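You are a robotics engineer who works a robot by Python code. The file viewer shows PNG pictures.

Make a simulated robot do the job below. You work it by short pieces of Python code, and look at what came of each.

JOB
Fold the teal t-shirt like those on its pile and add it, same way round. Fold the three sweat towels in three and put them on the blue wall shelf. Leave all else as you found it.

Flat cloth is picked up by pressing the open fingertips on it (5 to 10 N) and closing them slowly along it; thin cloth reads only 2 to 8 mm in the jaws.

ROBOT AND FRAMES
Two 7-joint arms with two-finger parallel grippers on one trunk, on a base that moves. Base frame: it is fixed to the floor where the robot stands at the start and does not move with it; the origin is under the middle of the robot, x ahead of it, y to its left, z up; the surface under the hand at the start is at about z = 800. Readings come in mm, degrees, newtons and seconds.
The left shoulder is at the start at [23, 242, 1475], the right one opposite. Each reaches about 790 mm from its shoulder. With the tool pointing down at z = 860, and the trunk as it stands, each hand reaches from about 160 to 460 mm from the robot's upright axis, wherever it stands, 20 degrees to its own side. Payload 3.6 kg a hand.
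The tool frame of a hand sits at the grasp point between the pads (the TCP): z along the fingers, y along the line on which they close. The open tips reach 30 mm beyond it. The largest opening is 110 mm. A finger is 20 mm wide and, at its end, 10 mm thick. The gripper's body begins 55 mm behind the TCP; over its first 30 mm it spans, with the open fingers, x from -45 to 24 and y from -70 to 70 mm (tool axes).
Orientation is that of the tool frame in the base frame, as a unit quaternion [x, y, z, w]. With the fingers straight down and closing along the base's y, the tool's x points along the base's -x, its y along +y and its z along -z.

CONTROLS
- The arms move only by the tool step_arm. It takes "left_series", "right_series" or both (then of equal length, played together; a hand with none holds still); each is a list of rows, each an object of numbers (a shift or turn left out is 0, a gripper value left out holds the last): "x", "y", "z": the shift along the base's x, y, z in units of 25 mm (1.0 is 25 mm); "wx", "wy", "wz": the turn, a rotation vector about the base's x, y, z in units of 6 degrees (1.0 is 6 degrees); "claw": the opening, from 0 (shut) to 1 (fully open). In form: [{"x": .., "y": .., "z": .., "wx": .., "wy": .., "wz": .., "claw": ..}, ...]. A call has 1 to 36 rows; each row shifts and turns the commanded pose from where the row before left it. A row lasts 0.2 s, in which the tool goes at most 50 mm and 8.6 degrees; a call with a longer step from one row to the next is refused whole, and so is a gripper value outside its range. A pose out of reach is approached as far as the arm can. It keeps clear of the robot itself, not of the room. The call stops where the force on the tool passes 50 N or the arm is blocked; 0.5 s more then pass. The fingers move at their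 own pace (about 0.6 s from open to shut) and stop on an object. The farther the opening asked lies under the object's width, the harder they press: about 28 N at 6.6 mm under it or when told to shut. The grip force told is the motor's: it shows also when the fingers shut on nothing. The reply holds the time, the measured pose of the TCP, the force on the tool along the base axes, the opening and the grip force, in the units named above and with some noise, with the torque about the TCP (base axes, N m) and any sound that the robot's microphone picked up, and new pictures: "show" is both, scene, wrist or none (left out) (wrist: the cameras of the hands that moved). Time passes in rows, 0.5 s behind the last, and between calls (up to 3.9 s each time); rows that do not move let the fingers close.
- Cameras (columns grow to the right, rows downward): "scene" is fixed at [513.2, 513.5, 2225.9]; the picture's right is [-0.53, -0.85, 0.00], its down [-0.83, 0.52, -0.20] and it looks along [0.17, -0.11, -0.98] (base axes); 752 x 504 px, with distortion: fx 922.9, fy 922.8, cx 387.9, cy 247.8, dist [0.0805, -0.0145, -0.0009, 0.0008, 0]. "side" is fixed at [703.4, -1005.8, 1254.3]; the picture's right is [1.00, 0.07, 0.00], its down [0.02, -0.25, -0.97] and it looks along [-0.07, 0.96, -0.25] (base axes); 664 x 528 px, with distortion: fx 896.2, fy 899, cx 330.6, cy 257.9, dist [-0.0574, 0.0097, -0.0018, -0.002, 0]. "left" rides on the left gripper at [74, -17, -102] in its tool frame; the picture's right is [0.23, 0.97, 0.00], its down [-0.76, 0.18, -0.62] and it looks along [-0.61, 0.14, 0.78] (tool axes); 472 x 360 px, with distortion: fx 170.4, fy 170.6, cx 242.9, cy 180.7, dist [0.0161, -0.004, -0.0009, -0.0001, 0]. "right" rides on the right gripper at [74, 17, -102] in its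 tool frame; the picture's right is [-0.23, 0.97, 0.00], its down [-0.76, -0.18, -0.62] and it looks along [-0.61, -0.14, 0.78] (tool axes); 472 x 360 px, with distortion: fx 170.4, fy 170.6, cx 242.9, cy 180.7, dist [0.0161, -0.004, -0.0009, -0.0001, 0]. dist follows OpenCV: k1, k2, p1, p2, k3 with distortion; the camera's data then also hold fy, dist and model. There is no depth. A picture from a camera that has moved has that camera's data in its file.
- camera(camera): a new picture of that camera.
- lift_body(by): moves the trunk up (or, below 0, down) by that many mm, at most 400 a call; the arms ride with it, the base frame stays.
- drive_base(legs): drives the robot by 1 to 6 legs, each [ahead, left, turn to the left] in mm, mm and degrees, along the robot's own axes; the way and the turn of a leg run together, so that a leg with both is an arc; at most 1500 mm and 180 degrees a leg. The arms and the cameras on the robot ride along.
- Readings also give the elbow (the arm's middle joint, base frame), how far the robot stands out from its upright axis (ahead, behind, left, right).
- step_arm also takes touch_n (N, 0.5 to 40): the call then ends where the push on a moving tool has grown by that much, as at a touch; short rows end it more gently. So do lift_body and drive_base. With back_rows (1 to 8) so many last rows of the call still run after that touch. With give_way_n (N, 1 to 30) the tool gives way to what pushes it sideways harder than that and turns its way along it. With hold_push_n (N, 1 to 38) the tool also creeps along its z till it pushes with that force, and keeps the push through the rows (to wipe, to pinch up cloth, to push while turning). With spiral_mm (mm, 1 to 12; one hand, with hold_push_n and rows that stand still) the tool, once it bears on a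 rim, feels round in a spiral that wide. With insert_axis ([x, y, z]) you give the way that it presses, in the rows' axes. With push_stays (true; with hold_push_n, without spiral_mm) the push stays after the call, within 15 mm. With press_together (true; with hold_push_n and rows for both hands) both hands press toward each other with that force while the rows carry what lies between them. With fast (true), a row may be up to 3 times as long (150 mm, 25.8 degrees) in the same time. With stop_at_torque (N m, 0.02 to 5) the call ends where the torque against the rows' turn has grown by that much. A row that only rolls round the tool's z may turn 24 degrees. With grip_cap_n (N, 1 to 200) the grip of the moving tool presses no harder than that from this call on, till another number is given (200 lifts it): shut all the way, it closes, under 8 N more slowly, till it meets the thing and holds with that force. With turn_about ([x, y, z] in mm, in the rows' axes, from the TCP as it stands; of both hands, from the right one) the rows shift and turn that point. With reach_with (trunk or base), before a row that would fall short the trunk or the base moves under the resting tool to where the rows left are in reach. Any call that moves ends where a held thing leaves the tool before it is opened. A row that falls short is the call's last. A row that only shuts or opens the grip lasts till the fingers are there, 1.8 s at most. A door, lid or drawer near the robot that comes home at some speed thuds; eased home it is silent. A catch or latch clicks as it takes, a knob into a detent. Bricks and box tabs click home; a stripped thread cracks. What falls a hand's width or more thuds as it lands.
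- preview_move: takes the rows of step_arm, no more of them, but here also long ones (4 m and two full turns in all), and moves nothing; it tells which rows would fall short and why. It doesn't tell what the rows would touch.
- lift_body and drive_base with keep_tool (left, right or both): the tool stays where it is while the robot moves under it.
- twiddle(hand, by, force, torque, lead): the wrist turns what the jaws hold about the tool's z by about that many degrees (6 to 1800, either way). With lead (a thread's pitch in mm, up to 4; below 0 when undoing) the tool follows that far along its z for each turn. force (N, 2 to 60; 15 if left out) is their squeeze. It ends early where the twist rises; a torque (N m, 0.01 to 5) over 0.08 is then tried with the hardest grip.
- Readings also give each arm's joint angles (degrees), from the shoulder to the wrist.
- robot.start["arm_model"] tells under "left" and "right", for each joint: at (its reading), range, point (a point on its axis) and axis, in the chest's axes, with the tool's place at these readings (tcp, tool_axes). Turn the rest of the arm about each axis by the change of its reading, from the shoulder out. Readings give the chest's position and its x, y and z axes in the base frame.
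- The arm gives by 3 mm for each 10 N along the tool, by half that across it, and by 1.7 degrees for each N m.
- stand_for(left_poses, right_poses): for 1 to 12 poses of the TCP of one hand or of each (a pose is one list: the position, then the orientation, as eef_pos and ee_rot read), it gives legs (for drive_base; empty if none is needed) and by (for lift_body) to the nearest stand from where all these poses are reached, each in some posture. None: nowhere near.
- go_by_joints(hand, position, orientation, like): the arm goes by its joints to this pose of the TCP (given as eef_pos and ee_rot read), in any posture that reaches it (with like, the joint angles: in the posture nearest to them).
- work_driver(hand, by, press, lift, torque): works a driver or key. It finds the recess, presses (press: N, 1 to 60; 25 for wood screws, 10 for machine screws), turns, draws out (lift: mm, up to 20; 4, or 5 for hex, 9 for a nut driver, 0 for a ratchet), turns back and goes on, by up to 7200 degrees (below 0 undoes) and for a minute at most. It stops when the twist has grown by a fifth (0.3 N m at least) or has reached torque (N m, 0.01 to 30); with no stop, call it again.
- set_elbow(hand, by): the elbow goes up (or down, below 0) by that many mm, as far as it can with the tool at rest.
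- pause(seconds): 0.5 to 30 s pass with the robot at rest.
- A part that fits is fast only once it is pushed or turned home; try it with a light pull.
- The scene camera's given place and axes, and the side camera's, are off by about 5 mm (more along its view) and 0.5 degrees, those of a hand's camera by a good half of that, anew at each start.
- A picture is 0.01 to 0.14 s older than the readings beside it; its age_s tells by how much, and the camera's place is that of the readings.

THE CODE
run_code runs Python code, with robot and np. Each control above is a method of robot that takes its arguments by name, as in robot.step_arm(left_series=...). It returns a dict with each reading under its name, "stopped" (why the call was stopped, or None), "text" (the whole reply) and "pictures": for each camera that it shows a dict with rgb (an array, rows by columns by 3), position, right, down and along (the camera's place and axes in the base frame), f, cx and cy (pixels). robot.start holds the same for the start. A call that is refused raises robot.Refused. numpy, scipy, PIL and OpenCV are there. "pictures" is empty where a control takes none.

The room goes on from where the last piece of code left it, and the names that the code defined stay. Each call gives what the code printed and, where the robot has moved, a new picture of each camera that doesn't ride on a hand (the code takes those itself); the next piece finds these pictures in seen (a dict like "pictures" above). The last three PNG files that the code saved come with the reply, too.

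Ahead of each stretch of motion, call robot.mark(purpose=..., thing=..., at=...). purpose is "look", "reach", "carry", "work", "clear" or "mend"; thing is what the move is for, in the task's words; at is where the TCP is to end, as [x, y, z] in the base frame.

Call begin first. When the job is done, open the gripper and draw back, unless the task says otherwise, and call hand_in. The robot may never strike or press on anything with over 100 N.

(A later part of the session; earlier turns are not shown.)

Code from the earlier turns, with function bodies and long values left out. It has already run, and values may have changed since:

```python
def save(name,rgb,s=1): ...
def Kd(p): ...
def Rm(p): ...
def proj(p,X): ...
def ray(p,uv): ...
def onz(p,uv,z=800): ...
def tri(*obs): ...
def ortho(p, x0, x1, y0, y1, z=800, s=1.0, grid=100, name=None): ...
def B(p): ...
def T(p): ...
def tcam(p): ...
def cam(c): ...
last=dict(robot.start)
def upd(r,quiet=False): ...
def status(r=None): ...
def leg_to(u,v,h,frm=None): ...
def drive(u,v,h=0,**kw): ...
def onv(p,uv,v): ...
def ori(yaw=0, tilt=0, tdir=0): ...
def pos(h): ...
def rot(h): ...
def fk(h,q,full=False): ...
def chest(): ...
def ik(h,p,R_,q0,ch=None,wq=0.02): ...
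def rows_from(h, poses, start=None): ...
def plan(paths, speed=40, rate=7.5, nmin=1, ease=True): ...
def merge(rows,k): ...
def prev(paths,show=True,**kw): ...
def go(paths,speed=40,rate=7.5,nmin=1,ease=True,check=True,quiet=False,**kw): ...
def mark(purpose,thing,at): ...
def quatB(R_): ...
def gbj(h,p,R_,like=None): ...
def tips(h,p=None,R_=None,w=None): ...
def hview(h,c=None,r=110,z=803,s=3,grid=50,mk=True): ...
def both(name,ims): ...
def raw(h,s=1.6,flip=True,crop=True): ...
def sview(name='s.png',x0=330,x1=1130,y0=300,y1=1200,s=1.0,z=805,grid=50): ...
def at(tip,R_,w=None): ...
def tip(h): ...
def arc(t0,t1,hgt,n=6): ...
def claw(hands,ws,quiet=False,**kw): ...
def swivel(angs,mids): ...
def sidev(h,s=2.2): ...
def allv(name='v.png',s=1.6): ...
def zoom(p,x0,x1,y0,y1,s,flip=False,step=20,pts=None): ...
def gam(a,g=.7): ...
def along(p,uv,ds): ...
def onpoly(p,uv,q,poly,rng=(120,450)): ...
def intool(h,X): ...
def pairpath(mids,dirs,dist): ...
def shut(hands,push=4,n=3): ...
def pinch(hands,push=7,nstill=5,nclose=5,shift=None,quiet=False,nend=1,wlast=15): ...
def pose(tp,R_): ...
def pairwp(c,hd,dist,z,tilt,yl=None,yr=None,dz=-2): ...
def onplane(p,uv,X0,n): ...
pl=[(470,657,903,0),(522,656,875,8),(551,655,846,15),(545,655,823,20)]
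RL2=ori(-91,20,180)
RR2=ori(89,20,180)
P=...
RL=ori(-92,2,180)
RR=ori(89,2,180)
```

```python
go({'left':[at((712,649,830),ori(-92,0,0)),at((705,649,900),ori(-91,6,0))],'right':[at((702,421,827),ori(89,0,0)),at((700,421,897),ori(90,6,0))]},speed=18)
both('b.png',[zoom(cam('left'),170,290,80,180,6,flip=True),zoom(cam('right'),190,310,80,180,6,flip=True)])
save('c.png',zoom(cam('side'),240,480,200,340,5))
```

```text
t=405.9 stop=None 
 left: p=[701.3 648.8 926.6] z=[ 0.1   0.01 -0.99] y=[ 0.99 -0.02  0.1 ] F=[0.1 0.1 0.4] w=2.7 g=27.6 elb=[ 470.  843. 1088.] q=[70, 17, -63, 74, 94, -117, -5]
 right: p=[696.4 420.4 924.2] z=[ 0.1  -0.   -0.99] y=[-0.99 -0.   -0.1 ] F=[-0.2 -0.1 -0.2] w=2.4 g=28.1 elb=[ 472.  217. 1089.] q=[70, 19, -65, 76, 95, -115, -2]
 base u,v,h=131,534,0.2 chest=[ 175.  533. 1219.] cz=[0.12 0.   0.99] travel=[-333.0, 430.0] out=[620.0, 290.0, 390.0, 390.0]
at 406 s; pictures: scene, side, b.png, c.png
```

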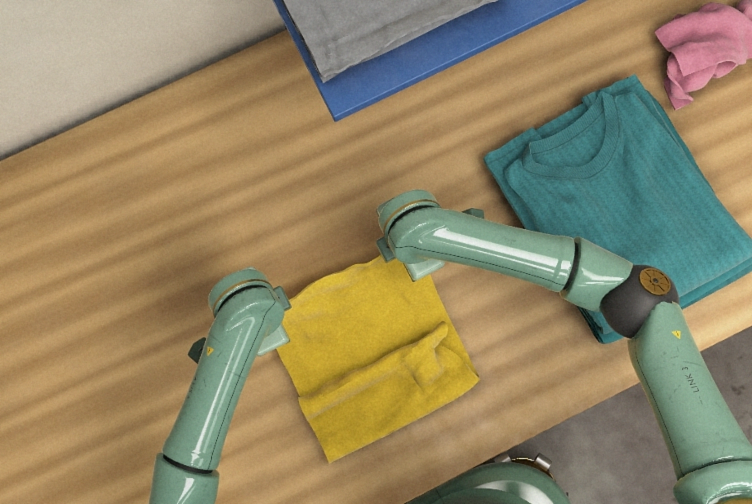

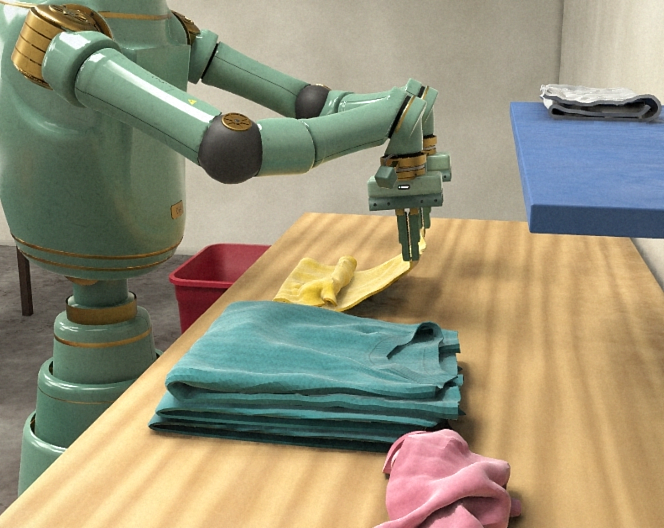

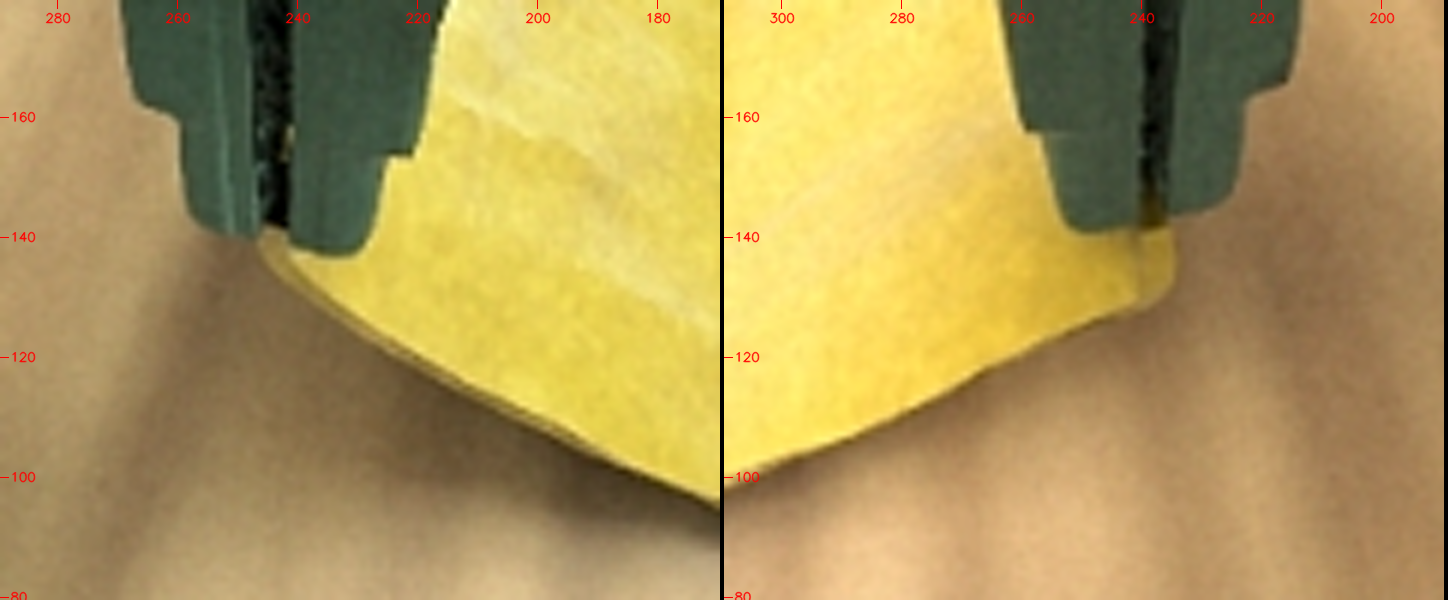

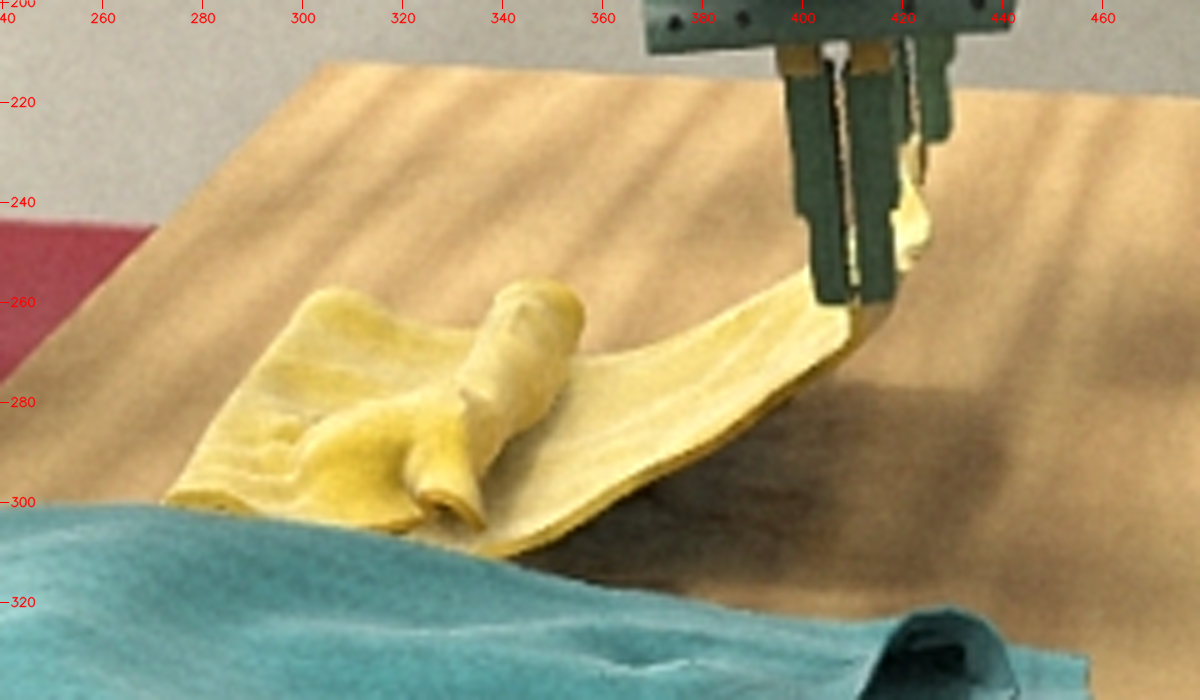

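```python
pl=[(715,1020,15),(740,1150,27),(768,1240,35)]
P={'left':[at((u,651,z),ori(-90,t,0)) for u,z,t in pl],'right':[at((u,421,z-2),ori(90,t,0)) for u,z,t in pl]}
mark('mend','yellow sweat towel, hang it out',(750,651,1265))
go(P,speed=35)
upd(robot.pause(seconds=0.6),True)
both('a.png',[zoom(cam('side'),380,560,0,360,2.5),zoom(cam('scene'),200,440,110,350,3.5)])
both('b.png',[raw('left',2,crop=False),raw('right',2,crop=False)])
```

```text
t=408.7 stop=None 
 left: p=[ 750.9  651.1 1264.7] z=[ 0.57  0.   -0.82] y=[ 0.82 -0.    0.57] F=[-0.7  0.3  0.5] w=2.7 g=28.2 elb=[ 496.  841. 1258.] q=[102, 16, -56, 76, 102, -130, 4]
 right: p=[ 750.6  420.9 1261.7] z=[ 0.57  0.01 -0.82] y=[-0.82 -0.   -0.57] F=[-0.1 -0.2 -1.3] w=2.4 g=28.2 elb=[ 498.  224. 1260.] q=[102, 17, -58, 77, 103, -129, 4]
 base u,v,h=131,534,0.2 chest=[ 175.  533. 1219.] cz=[0.12 0.   0.99] travel=[-333.0, 430.0] out=[650.0, 290.0, 380.0, 390.0]
at 410 s; pictures: scene, side, a.png, b.png
```

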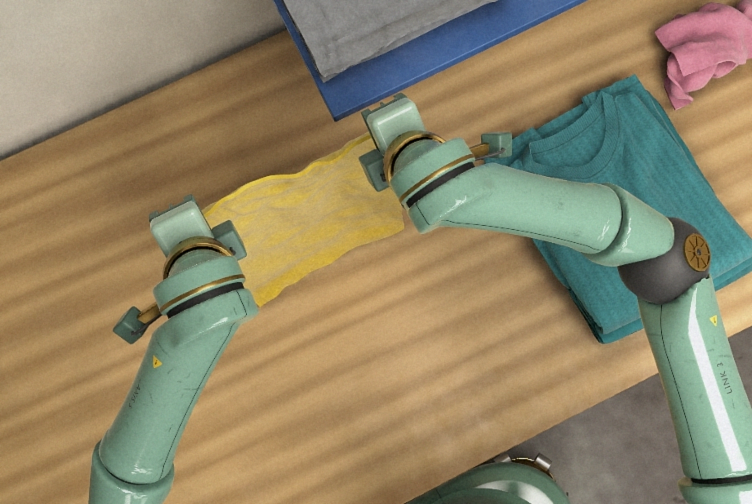

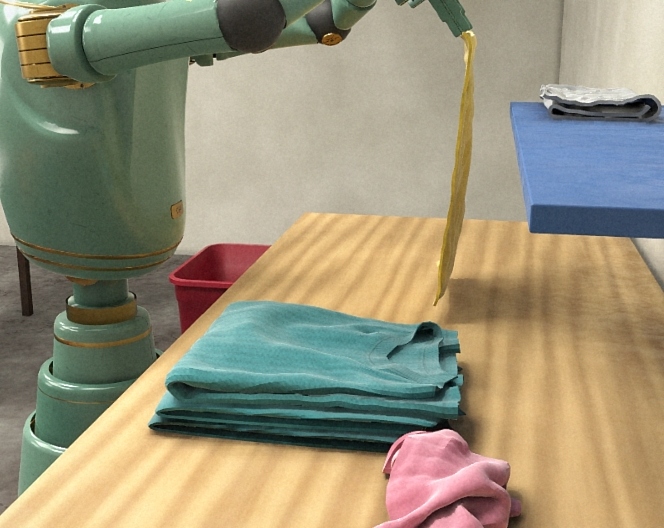

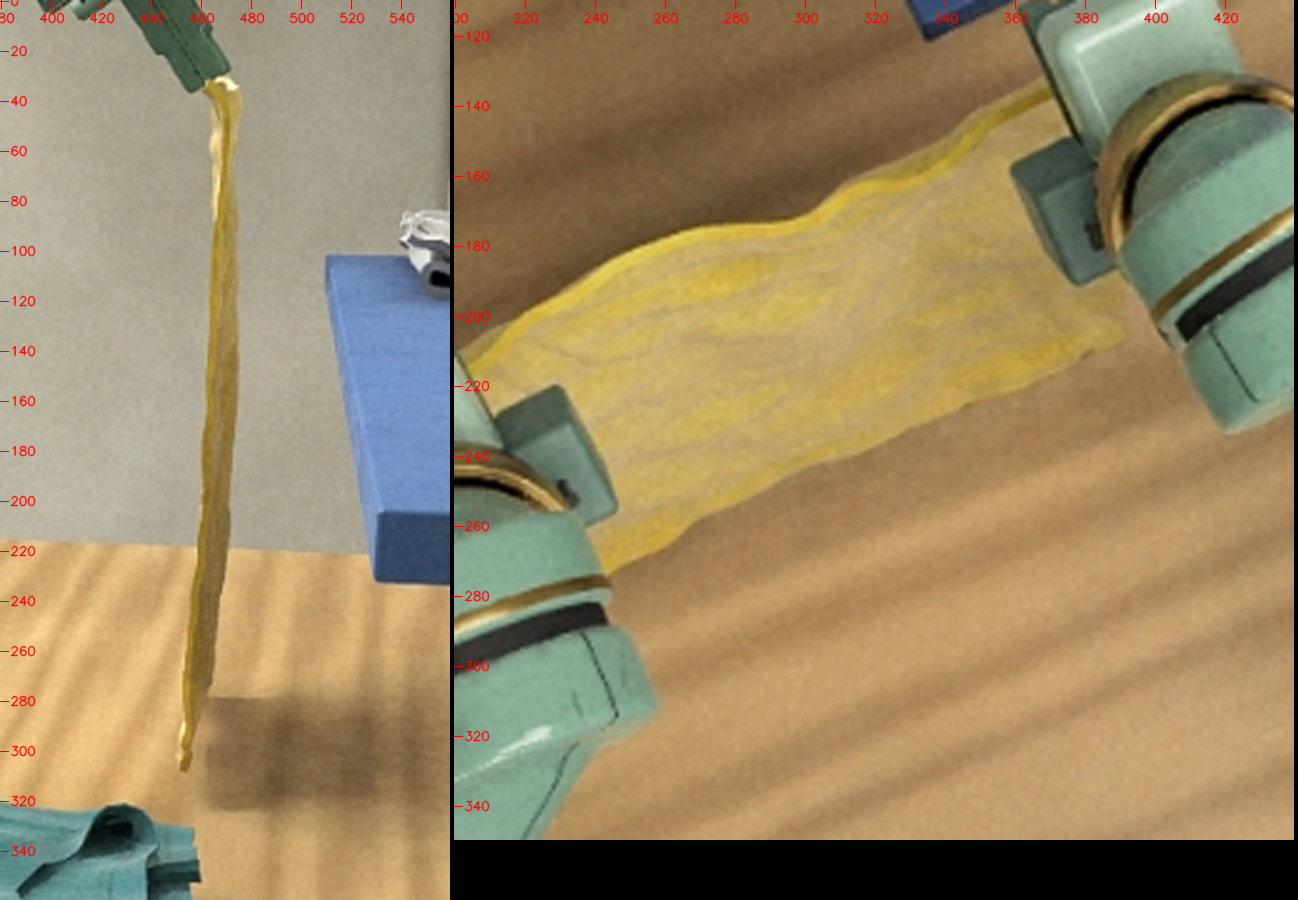

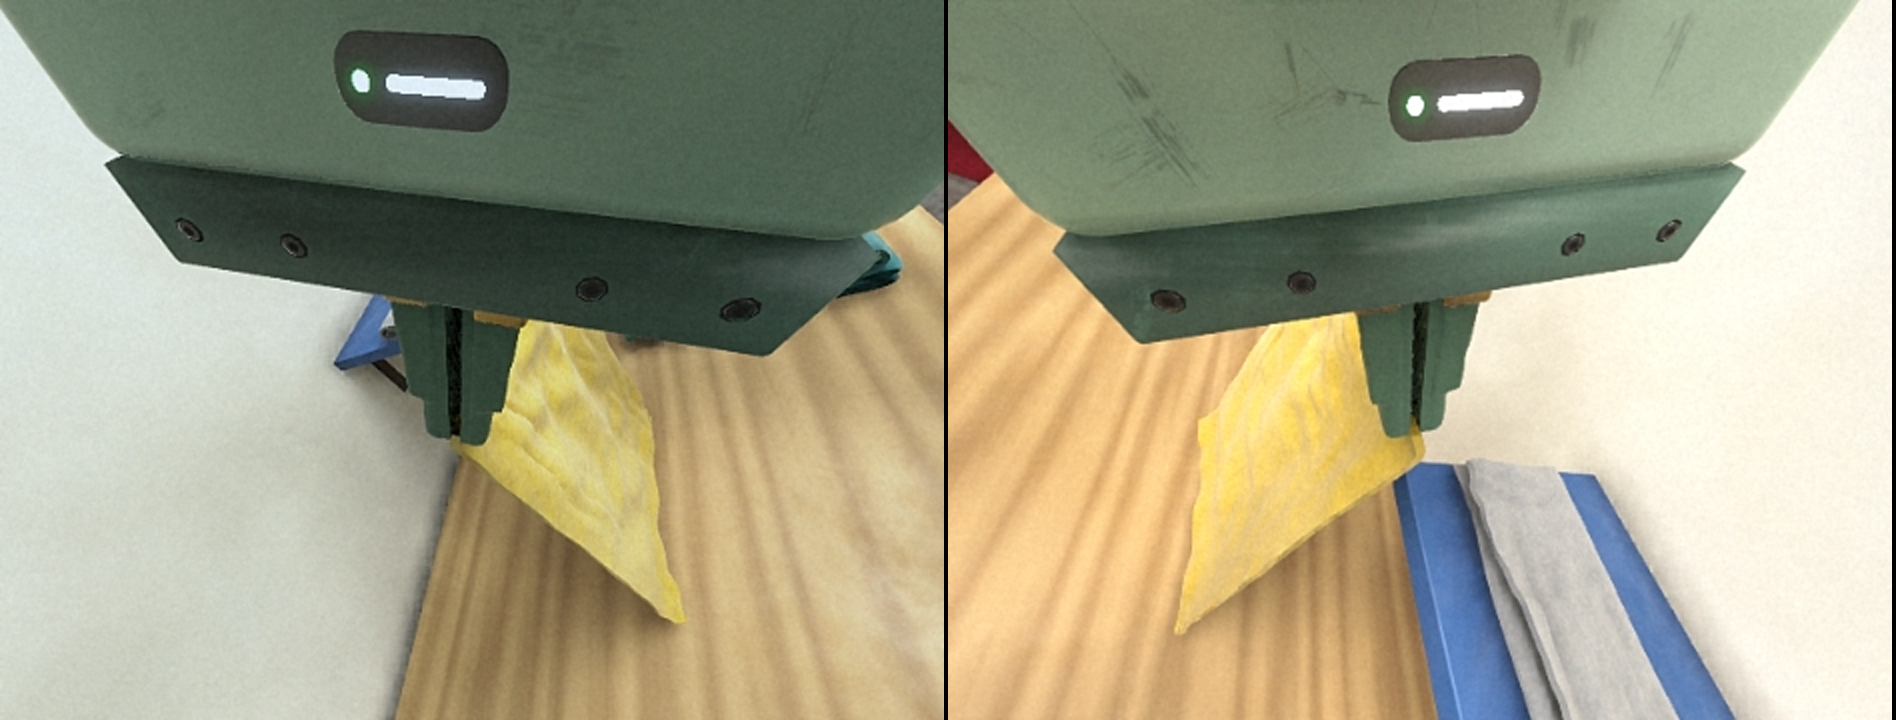

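```python
pl=[(752,1214,32),(685,1196,26),(600,1130,17),(512,1038,8),(430,933,0)]
P={'left':[at((u,652,z),ori(-90,t,0)) for u,z,t in pl],'right':[at((u,420,z-3),ori(90,t,0)) for u,z,t in pl]}
mark('work','yellow sweat towel',(430,652,963))
go(P,speed=28)
sview('a.png',x0=350,x1=780,y0=330,y1=750,s=2.2)
save('c.png',zoom(cam('side'),200,460,170,340,5))
```

```text
t=414.3 stop=None 
 left: p=[429.5 652.1 963.5] z=[ 0.  0. -1.] y=[1. 0. 0.] F=[ 0.5 -0.1  0.6] w=2.7 g=28.1 elb=[ 442.  940. 1124.] q=[76, 37, -84, 137, 115, -121, 50]
 right: p=[429.8 420.8 961.5] z=[ 0. -0. -1.] y=[-1.  0. -0.] F=[ 0.1 -0.1  0.2] w=2.4 g=27.8 elb=[ 451.  134. 1127.] q=[77, 36, -86, 137, 114, -119, 51]
 base u,v,h=131,534,0.2 chest=[ 175.  533. 1219.] cz=[0.12 0.   0.99] travel=[-333.0, 430.0] out=[390.0, 290.0, 470.0, 460.0]
at 415 s; pictures: scene, side, a.png, c.png
```

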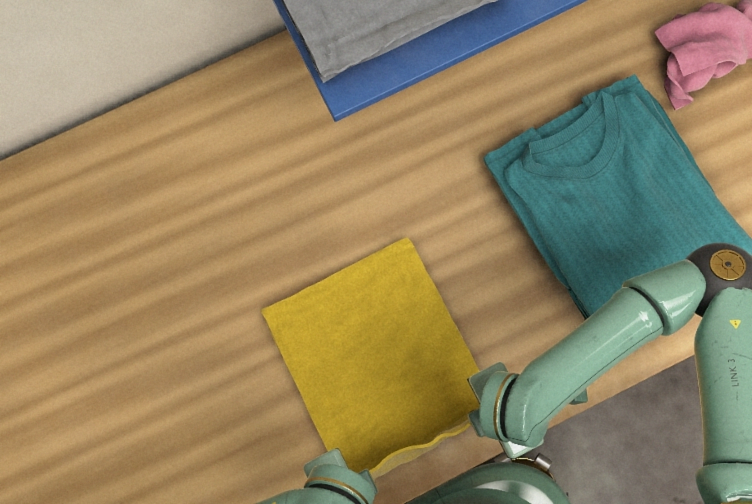

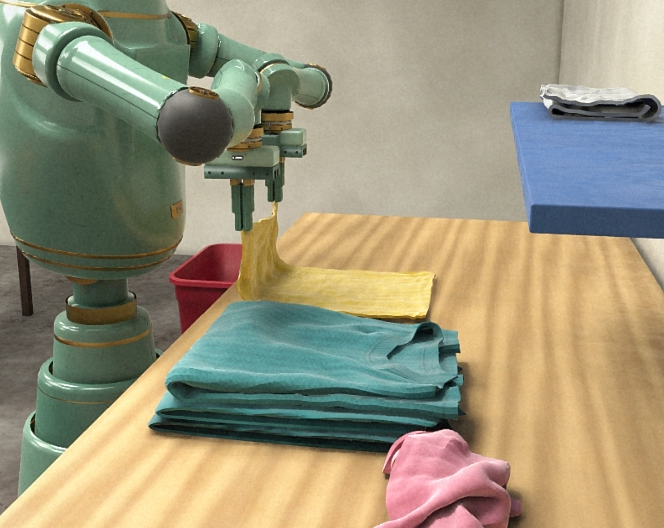

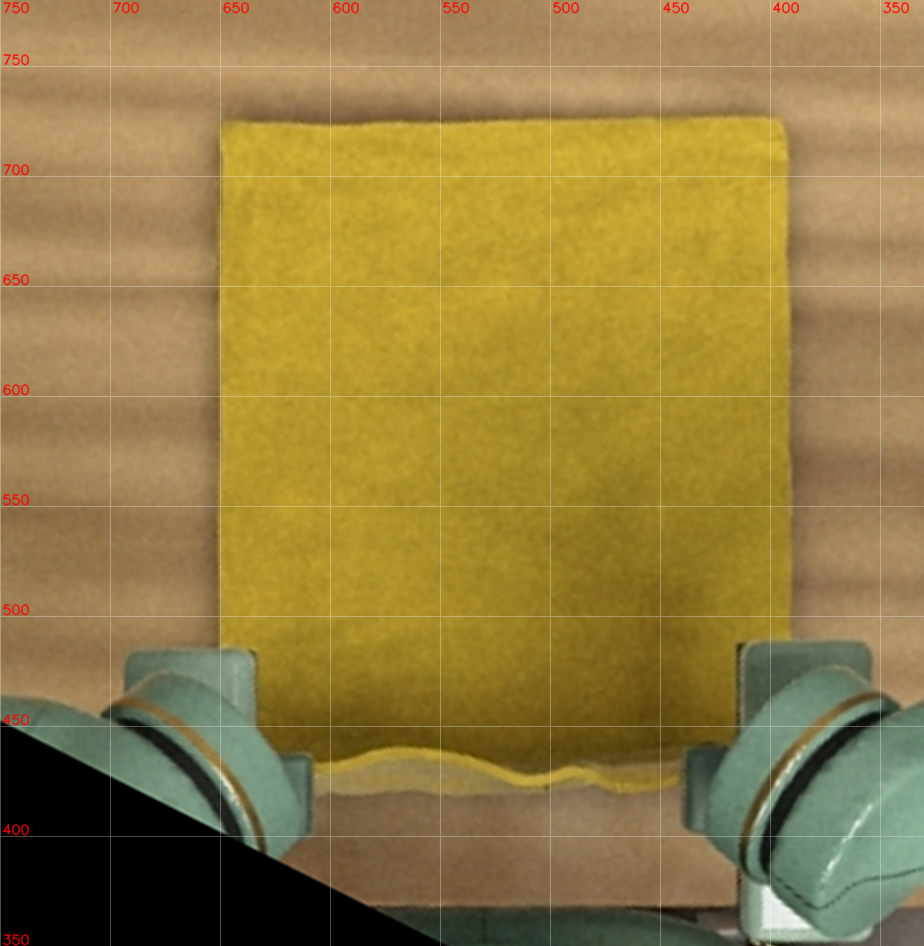

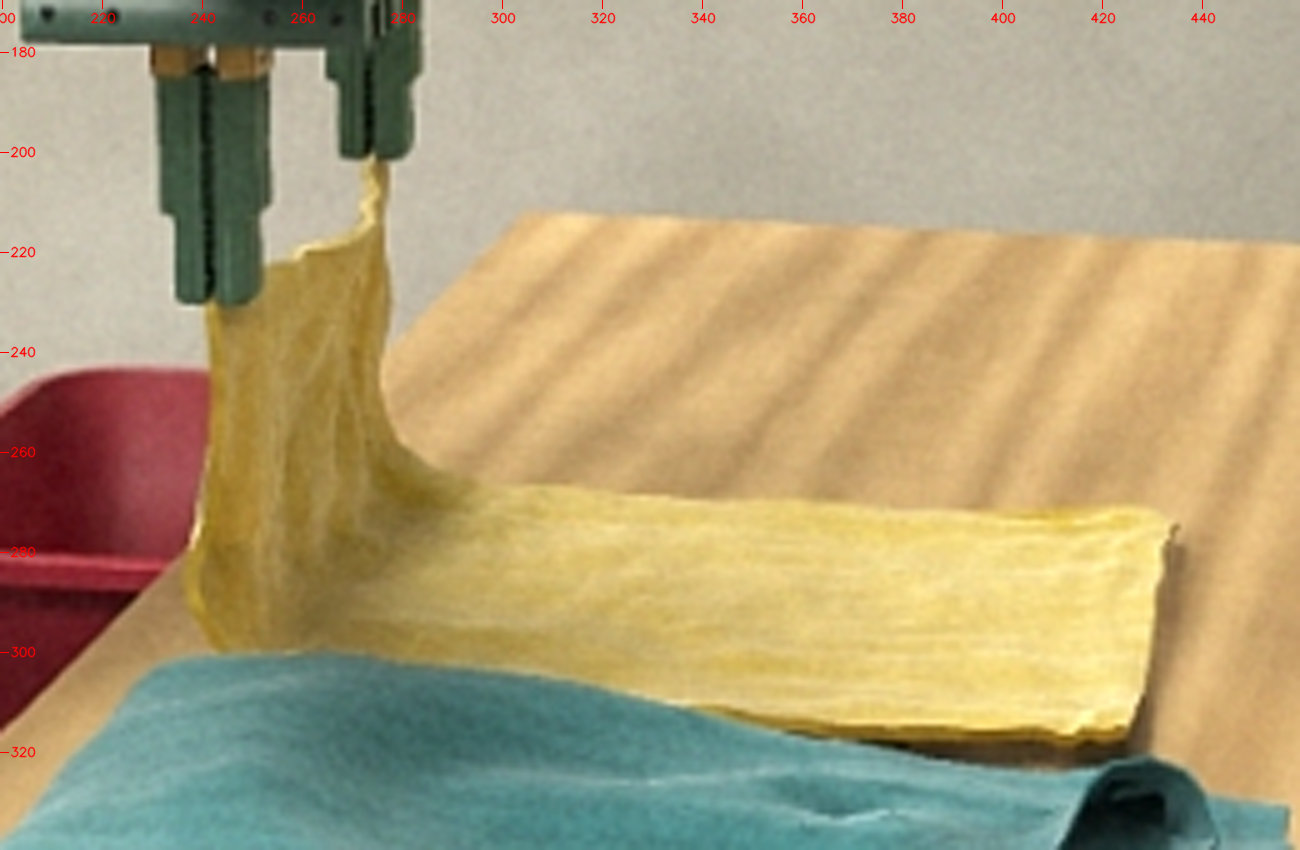

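```python
pl=[(475,650,922,0),(528,648,876,8),(558,647,824,18)]
P={'left':[at((u,v,z),ori(-90,t,180)) for (u,v,z,t) in pl],'right':[at((u,v-232,z-3),ori(90,t,180)) for (u,v,z,t) in pl]}
mark('work','yellow sweat towel',(567,647,853))
go(P,speed=20)
sview('a.png',x0=350,x1=780,y0=330,y1=750,s=2.2)
both('b.png',[sidev('left',3)[200:1200],sidev('right',3)[200:1200]])
save('c.png',zoom(cam('side'),220,460,220,340,5))
```

```text
t=417.8 stop=None 
 left: p=[566.7 647.1 852.8] z=[-0.3  -0.   -0.95] y=[ 0.95 -0.   -0.3 ] F=[ 0.2 -0.1  0.6] w=2.7 g=27.9 elb=[ 446.  874. 1061.] q=[64, 23, -75, 84, 116, -120, 8]
 right: p=[567.1 414.9 848.6] z=[-0.31 -0.   -0.95] y=[-0.95 -0.    0.31] F=[ 0.2 -0.1  1. ] w=2.4 g=28.0 elb=[ 450.  188. 1066.] q=[65, 25, -77, 84, 116, -117, 7]
 base u,v,h=131,534,0.2 chest=[ 175.  533. 1219.] cz=[0.12 0.   0.99] travel=[-333.0, 430.0] out=[550.0, 290.0, 410.0, 420.0]
at 418 s; pictures: scene, side, a.png, b.png, c.png
```

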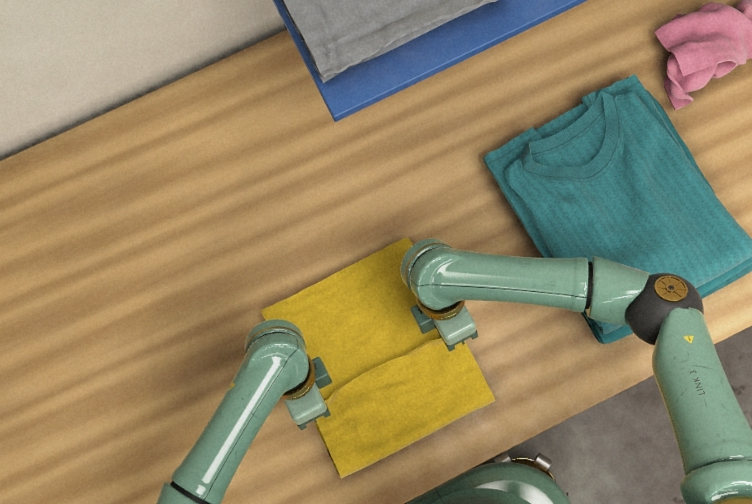

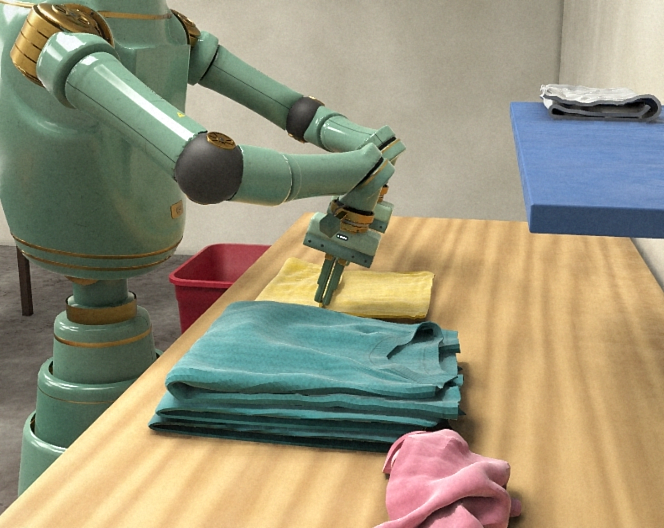

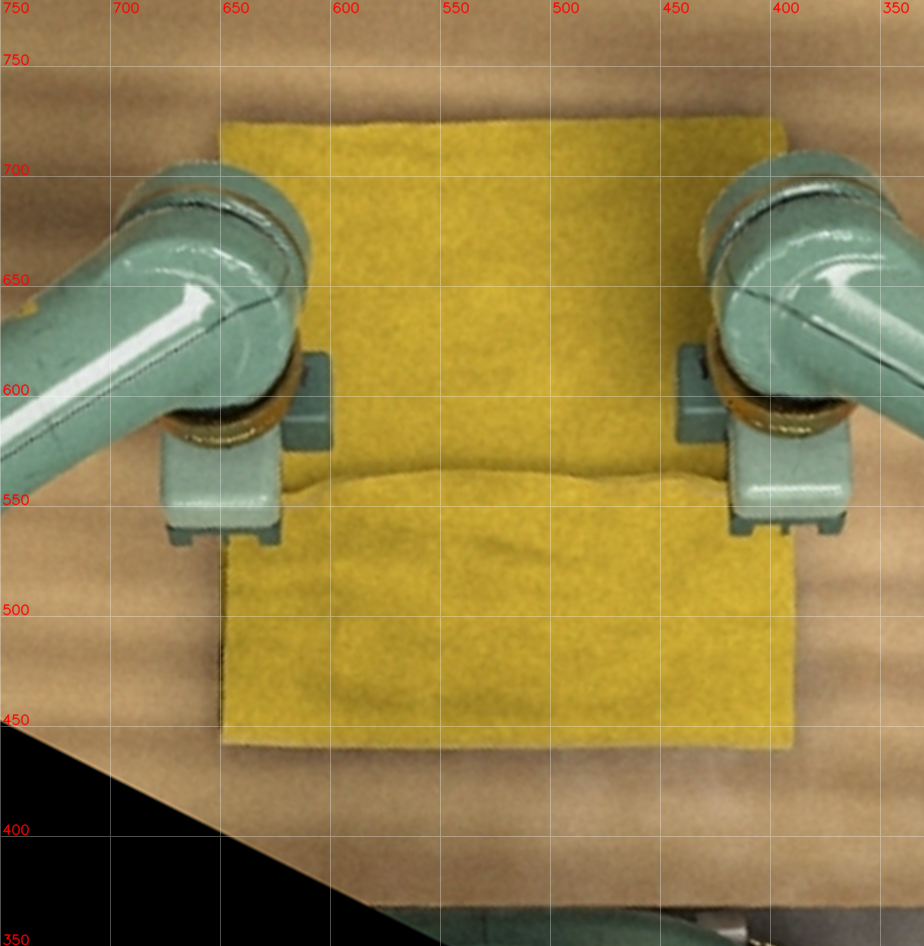

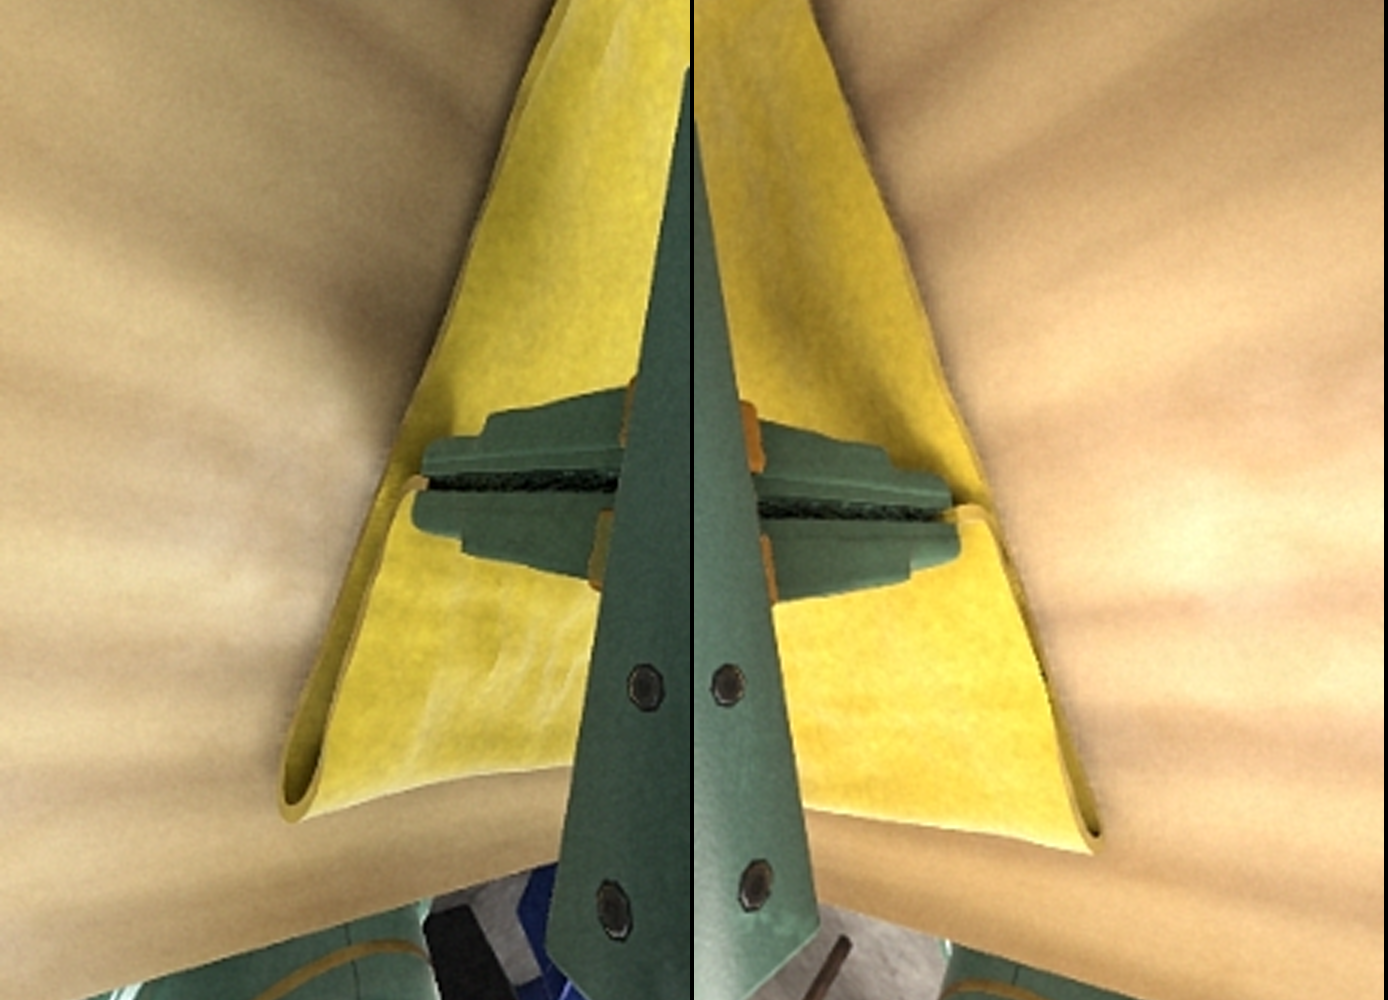

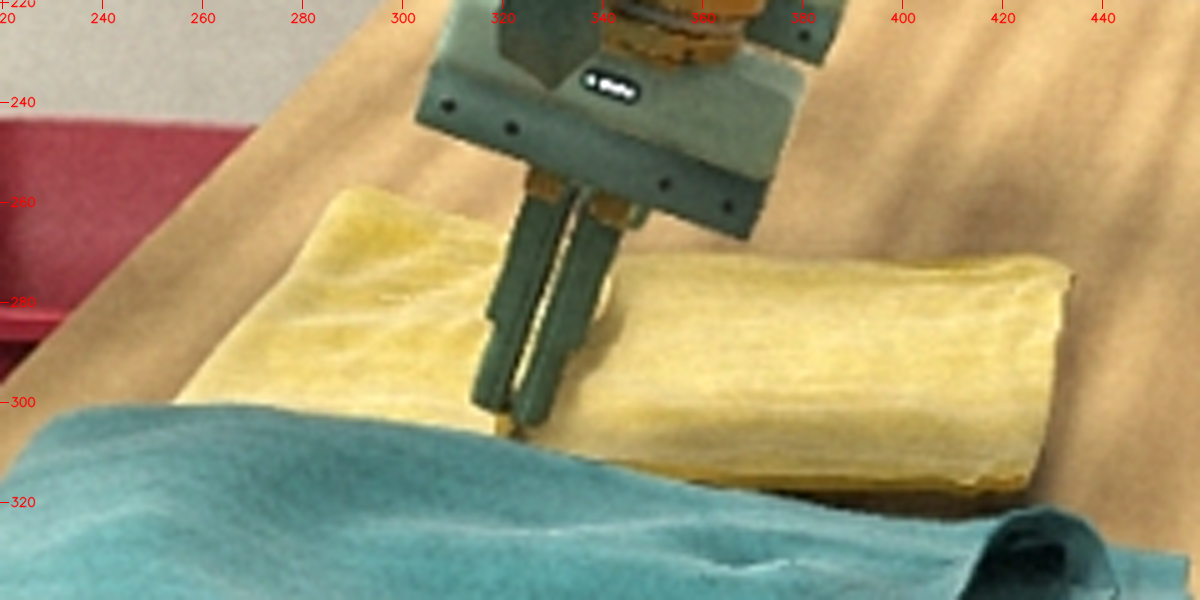

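```python
RL2=ori(-90,18,180); RR2=ori(90,18,180)
mark('clear','yellow sweat towel',(580,647,855))
go({'left':[at((561,647,823),RL2,16),at((568,647,826),RL2,26)],'right':[at((561,415,820),RR2,16),at((568,415,823),RR2,26)]},speed=6,nmin=3,quiet=True)
mark('reach','yellow sweat towel far corners',(724,646,860))
RL=ori(-90,2,180); RR=ori(90,2,180)
P={'left':[at((620,647,860),ori(-90,10,180),30),at((700,646,862),RL,33),at((722,646,835),RL,33)],'right':[at((620,415,860),ori(90,10,180),30),at((700,415,860),RR,33),at((724,415,833),RR,33)]}
go(P,speed=35)
sview('a.png',x0=350,x1=780,y0=330,y1=750,s=2.2)
both('b.png',[hview('left',c=(700,635),r=60,s=5,z=805),hview('right',c=(700,425),r=60,s=5,z=805)])
both('c.png',[zoom(cam('left'),170,290,80,180,6,flip=True),zoom(cam('right'),190,310,80,180,6,flip=True)])
```

```text
t=420.5 stop=None 
 left: p=[722.9 646.2 865. ] z=[-0.04  0.   -1.  ] y=[ 1.    0.   -0.04] F=[ 0.3 -0.1  0.7] w=31.9 g=0.2 elb=[ 480.  788. 1093.] q=[72, 7, -67, 46, 94, -106, -22]
 right: p=[725.4 415.2 863.5] z=[-0.03  0.   -1.  ] y=[-1.    0.    0.03] F=[0.  0.  0.3] w=32.7 g=0.1 elb=[ 483.  271. 1092.] q=[71, 9, -68, 47, 94, -105, -22]
 base u,v,h=131,534,0.2 chest=[ 175.  533. 1219.] cz=[0.12 0.   0.99] travel=[-333.0, 430.0] out=[660.0, 290.0, 330.0, 340.0]
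at 420 s; pictures: scene, side, a.png, b.png, c.png
```

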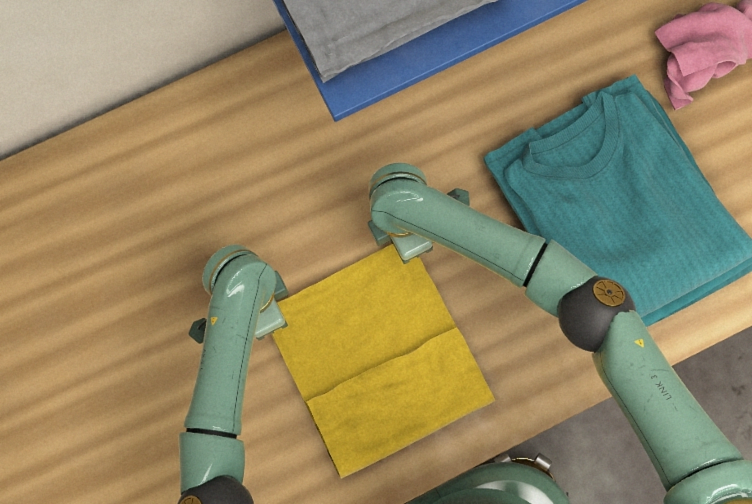

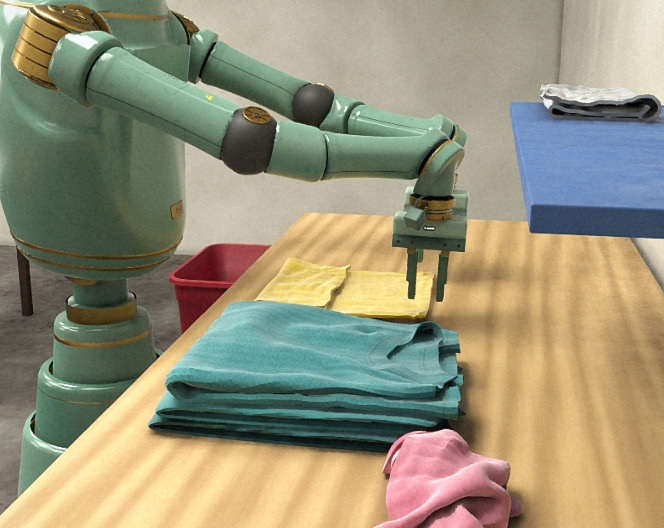

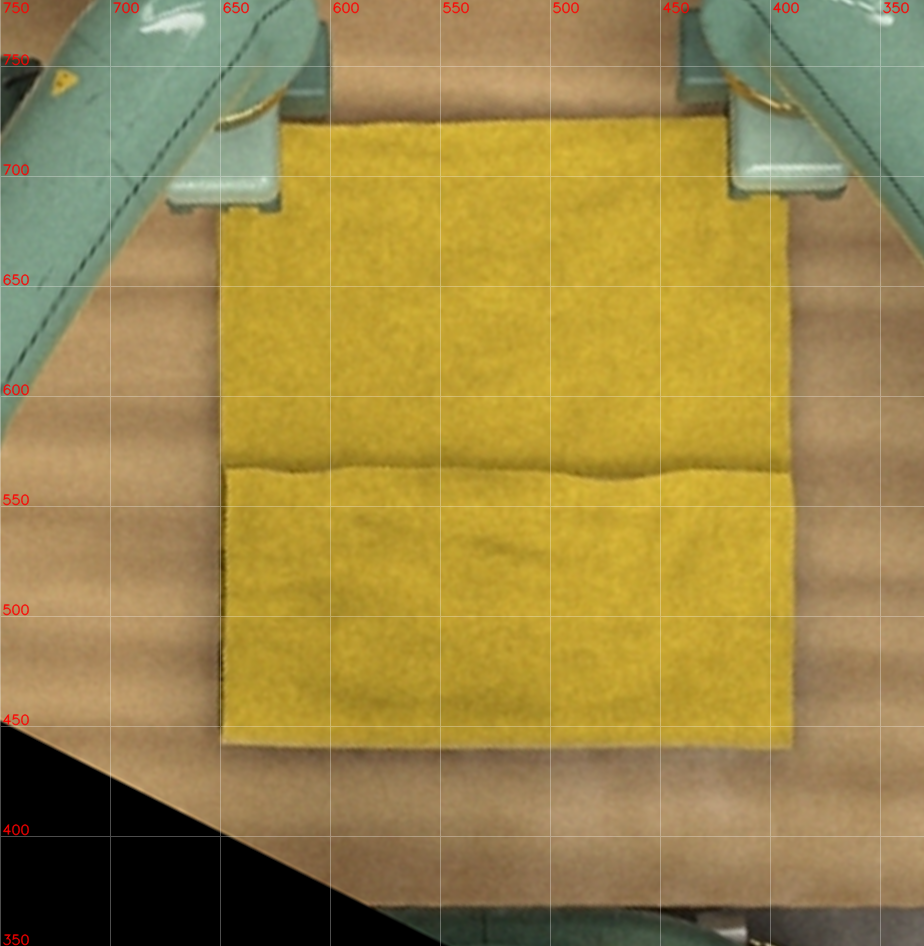

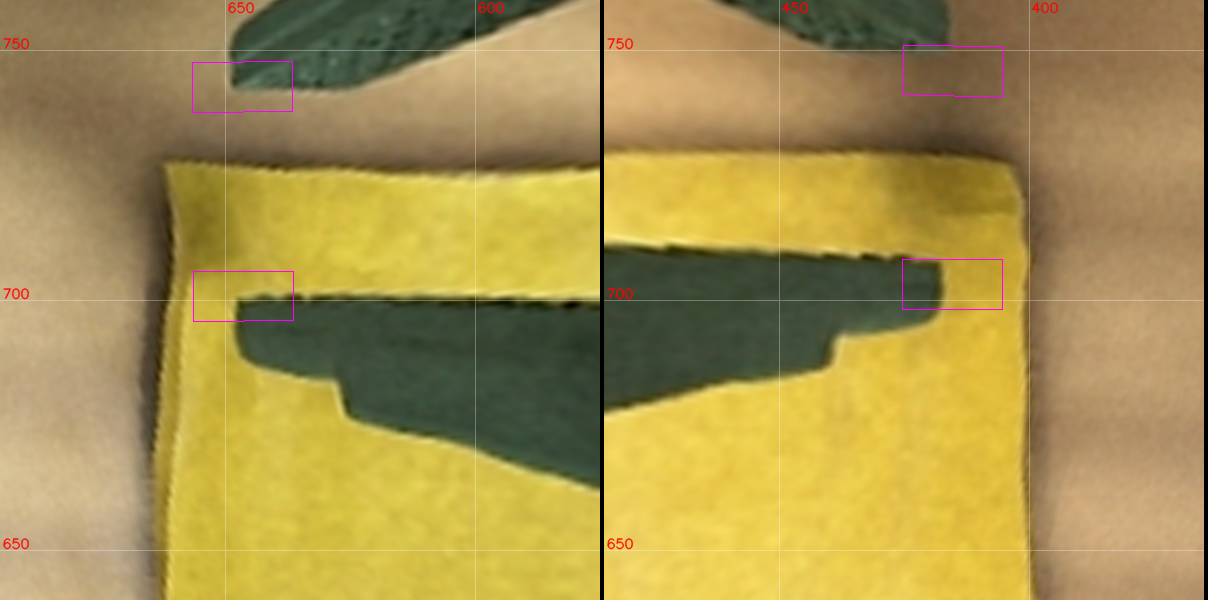

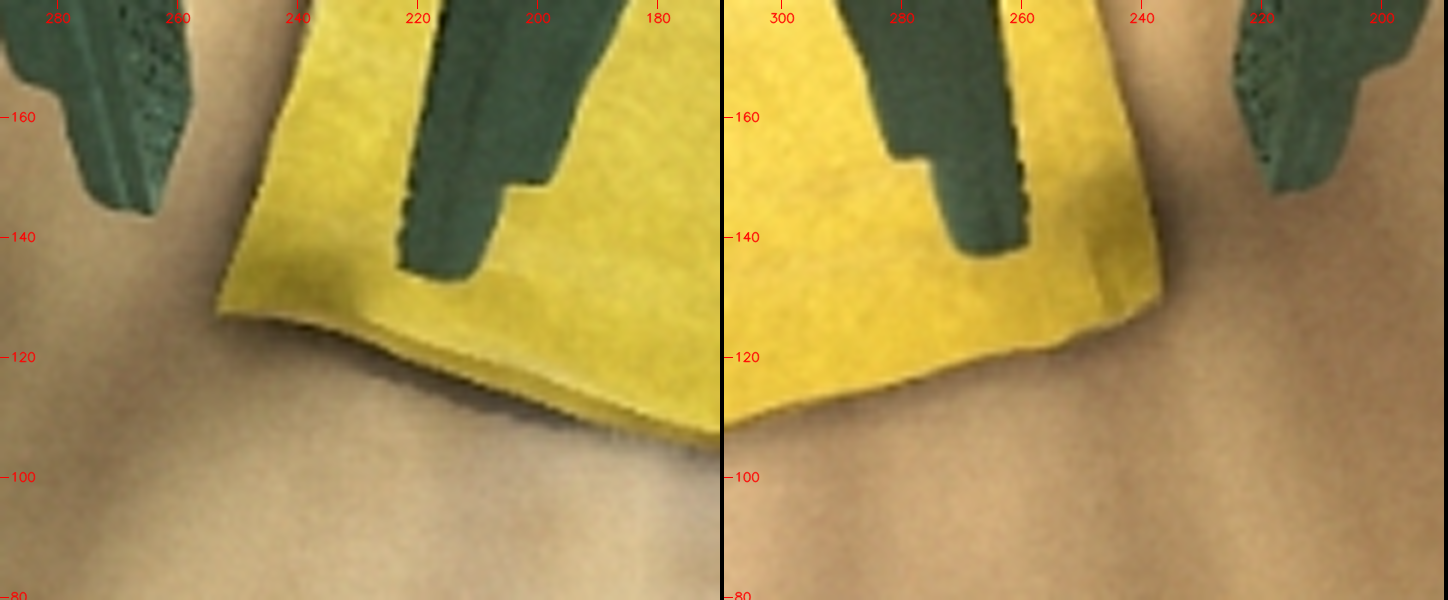

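```python
go({'left':[at((722.5,646,812),RL)],'right':[at((725,416,809),RR)]},speed=12,nmin=2,quiet=True)
r=pinch(['left','right'],push=6,nstill=4,nclose=4,wlast=14,nend=2,shift={'left':[-6,0,0],'right':[-6,0,0]})
both('b.png',[zoom(cam('left'),200,280,110,180,9,flip=True),zoom(cam('right'),200,280,110,180,9,flip=True)])
if min(last['left_grip_width'],last['right_grip_width'])>1.5:
    mark('work','yellow sweat towel',(460,646,860))
    pl=[(712,835,0),(672,893,3)]
    go({'left':[at((u,646,z),ori(-90,t,0)) for u,z,t in pl],'right':[at((u+2,416,z-3),ori(90,t,0)) for u,z,t in pl]},speed=22)
    sview('a.png',x0=350,x1=780,y0=330,y1=750,s=2.2)
    save('c.png',zoom(cam('side'),220,460,190,340,5))
```

```text
t=423.9 stop=None 
 left: p=[718.5 644.7 836.1] z=[-0.03 -0.01 -1.  ] y=[ 1.    0.   -0.03] F=[ 1.6 -2.6  5.1] w=3.2 g=8.3 elb=[ 475.  783. 1081.] q=[69, 6, -68, 44, 90, -100, -25]
 right: p=[720.6 416.9 832. ] z=[-0.03  0.01 -1.  ] y=[-1.   -0.    0.03] F=[2.  2.2 6.2] w=3.0 g=7.0 elb=[ 478.  280. 1079.] q=[69, 8, -68, 44, 90, -100, -26]
 base u,v,h=131,534,0.2 chest=[ 175.  533. 1219.] cz=[0.12 0.   0.99] travel=[-333.0, 430.0] out=[650.0, 290.0, 330.0, 330.0]
t=425.6 stop=None 
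 left: p=[669.5 646.9 919.7] z=[ 0.05  0.   -1.  ] y=[ 1.   -0.01  0.05] F=[ 0.1 -1.2  0.8] w=3.0 g=8.1 elb=[ 467.  862. 1093.] q=[71, 21, -69, 81, 100, -116, 2]
 right: p=[671.3 415.5 917.3] z=[ 0.05 -0.01 -1.  ] y=[-1.    0.   -0.05] F=[ 0.3  1.4 -0.4] w=2.7 g=6.7 elb=[ 470.  201. 1094.] q=[71, 22, -70, 81, 100, -115, 2]
 base u,v,h=131,534,0.2 chest=[ 175.  533. 1219.] cz=[0.12 0.   0.99] travel=[-333.0, 430.0] out=[590.0, 290.0, 400.0, 410.0]
at 426 s; pictures: scene, side, b.png, a.png, c.png
```

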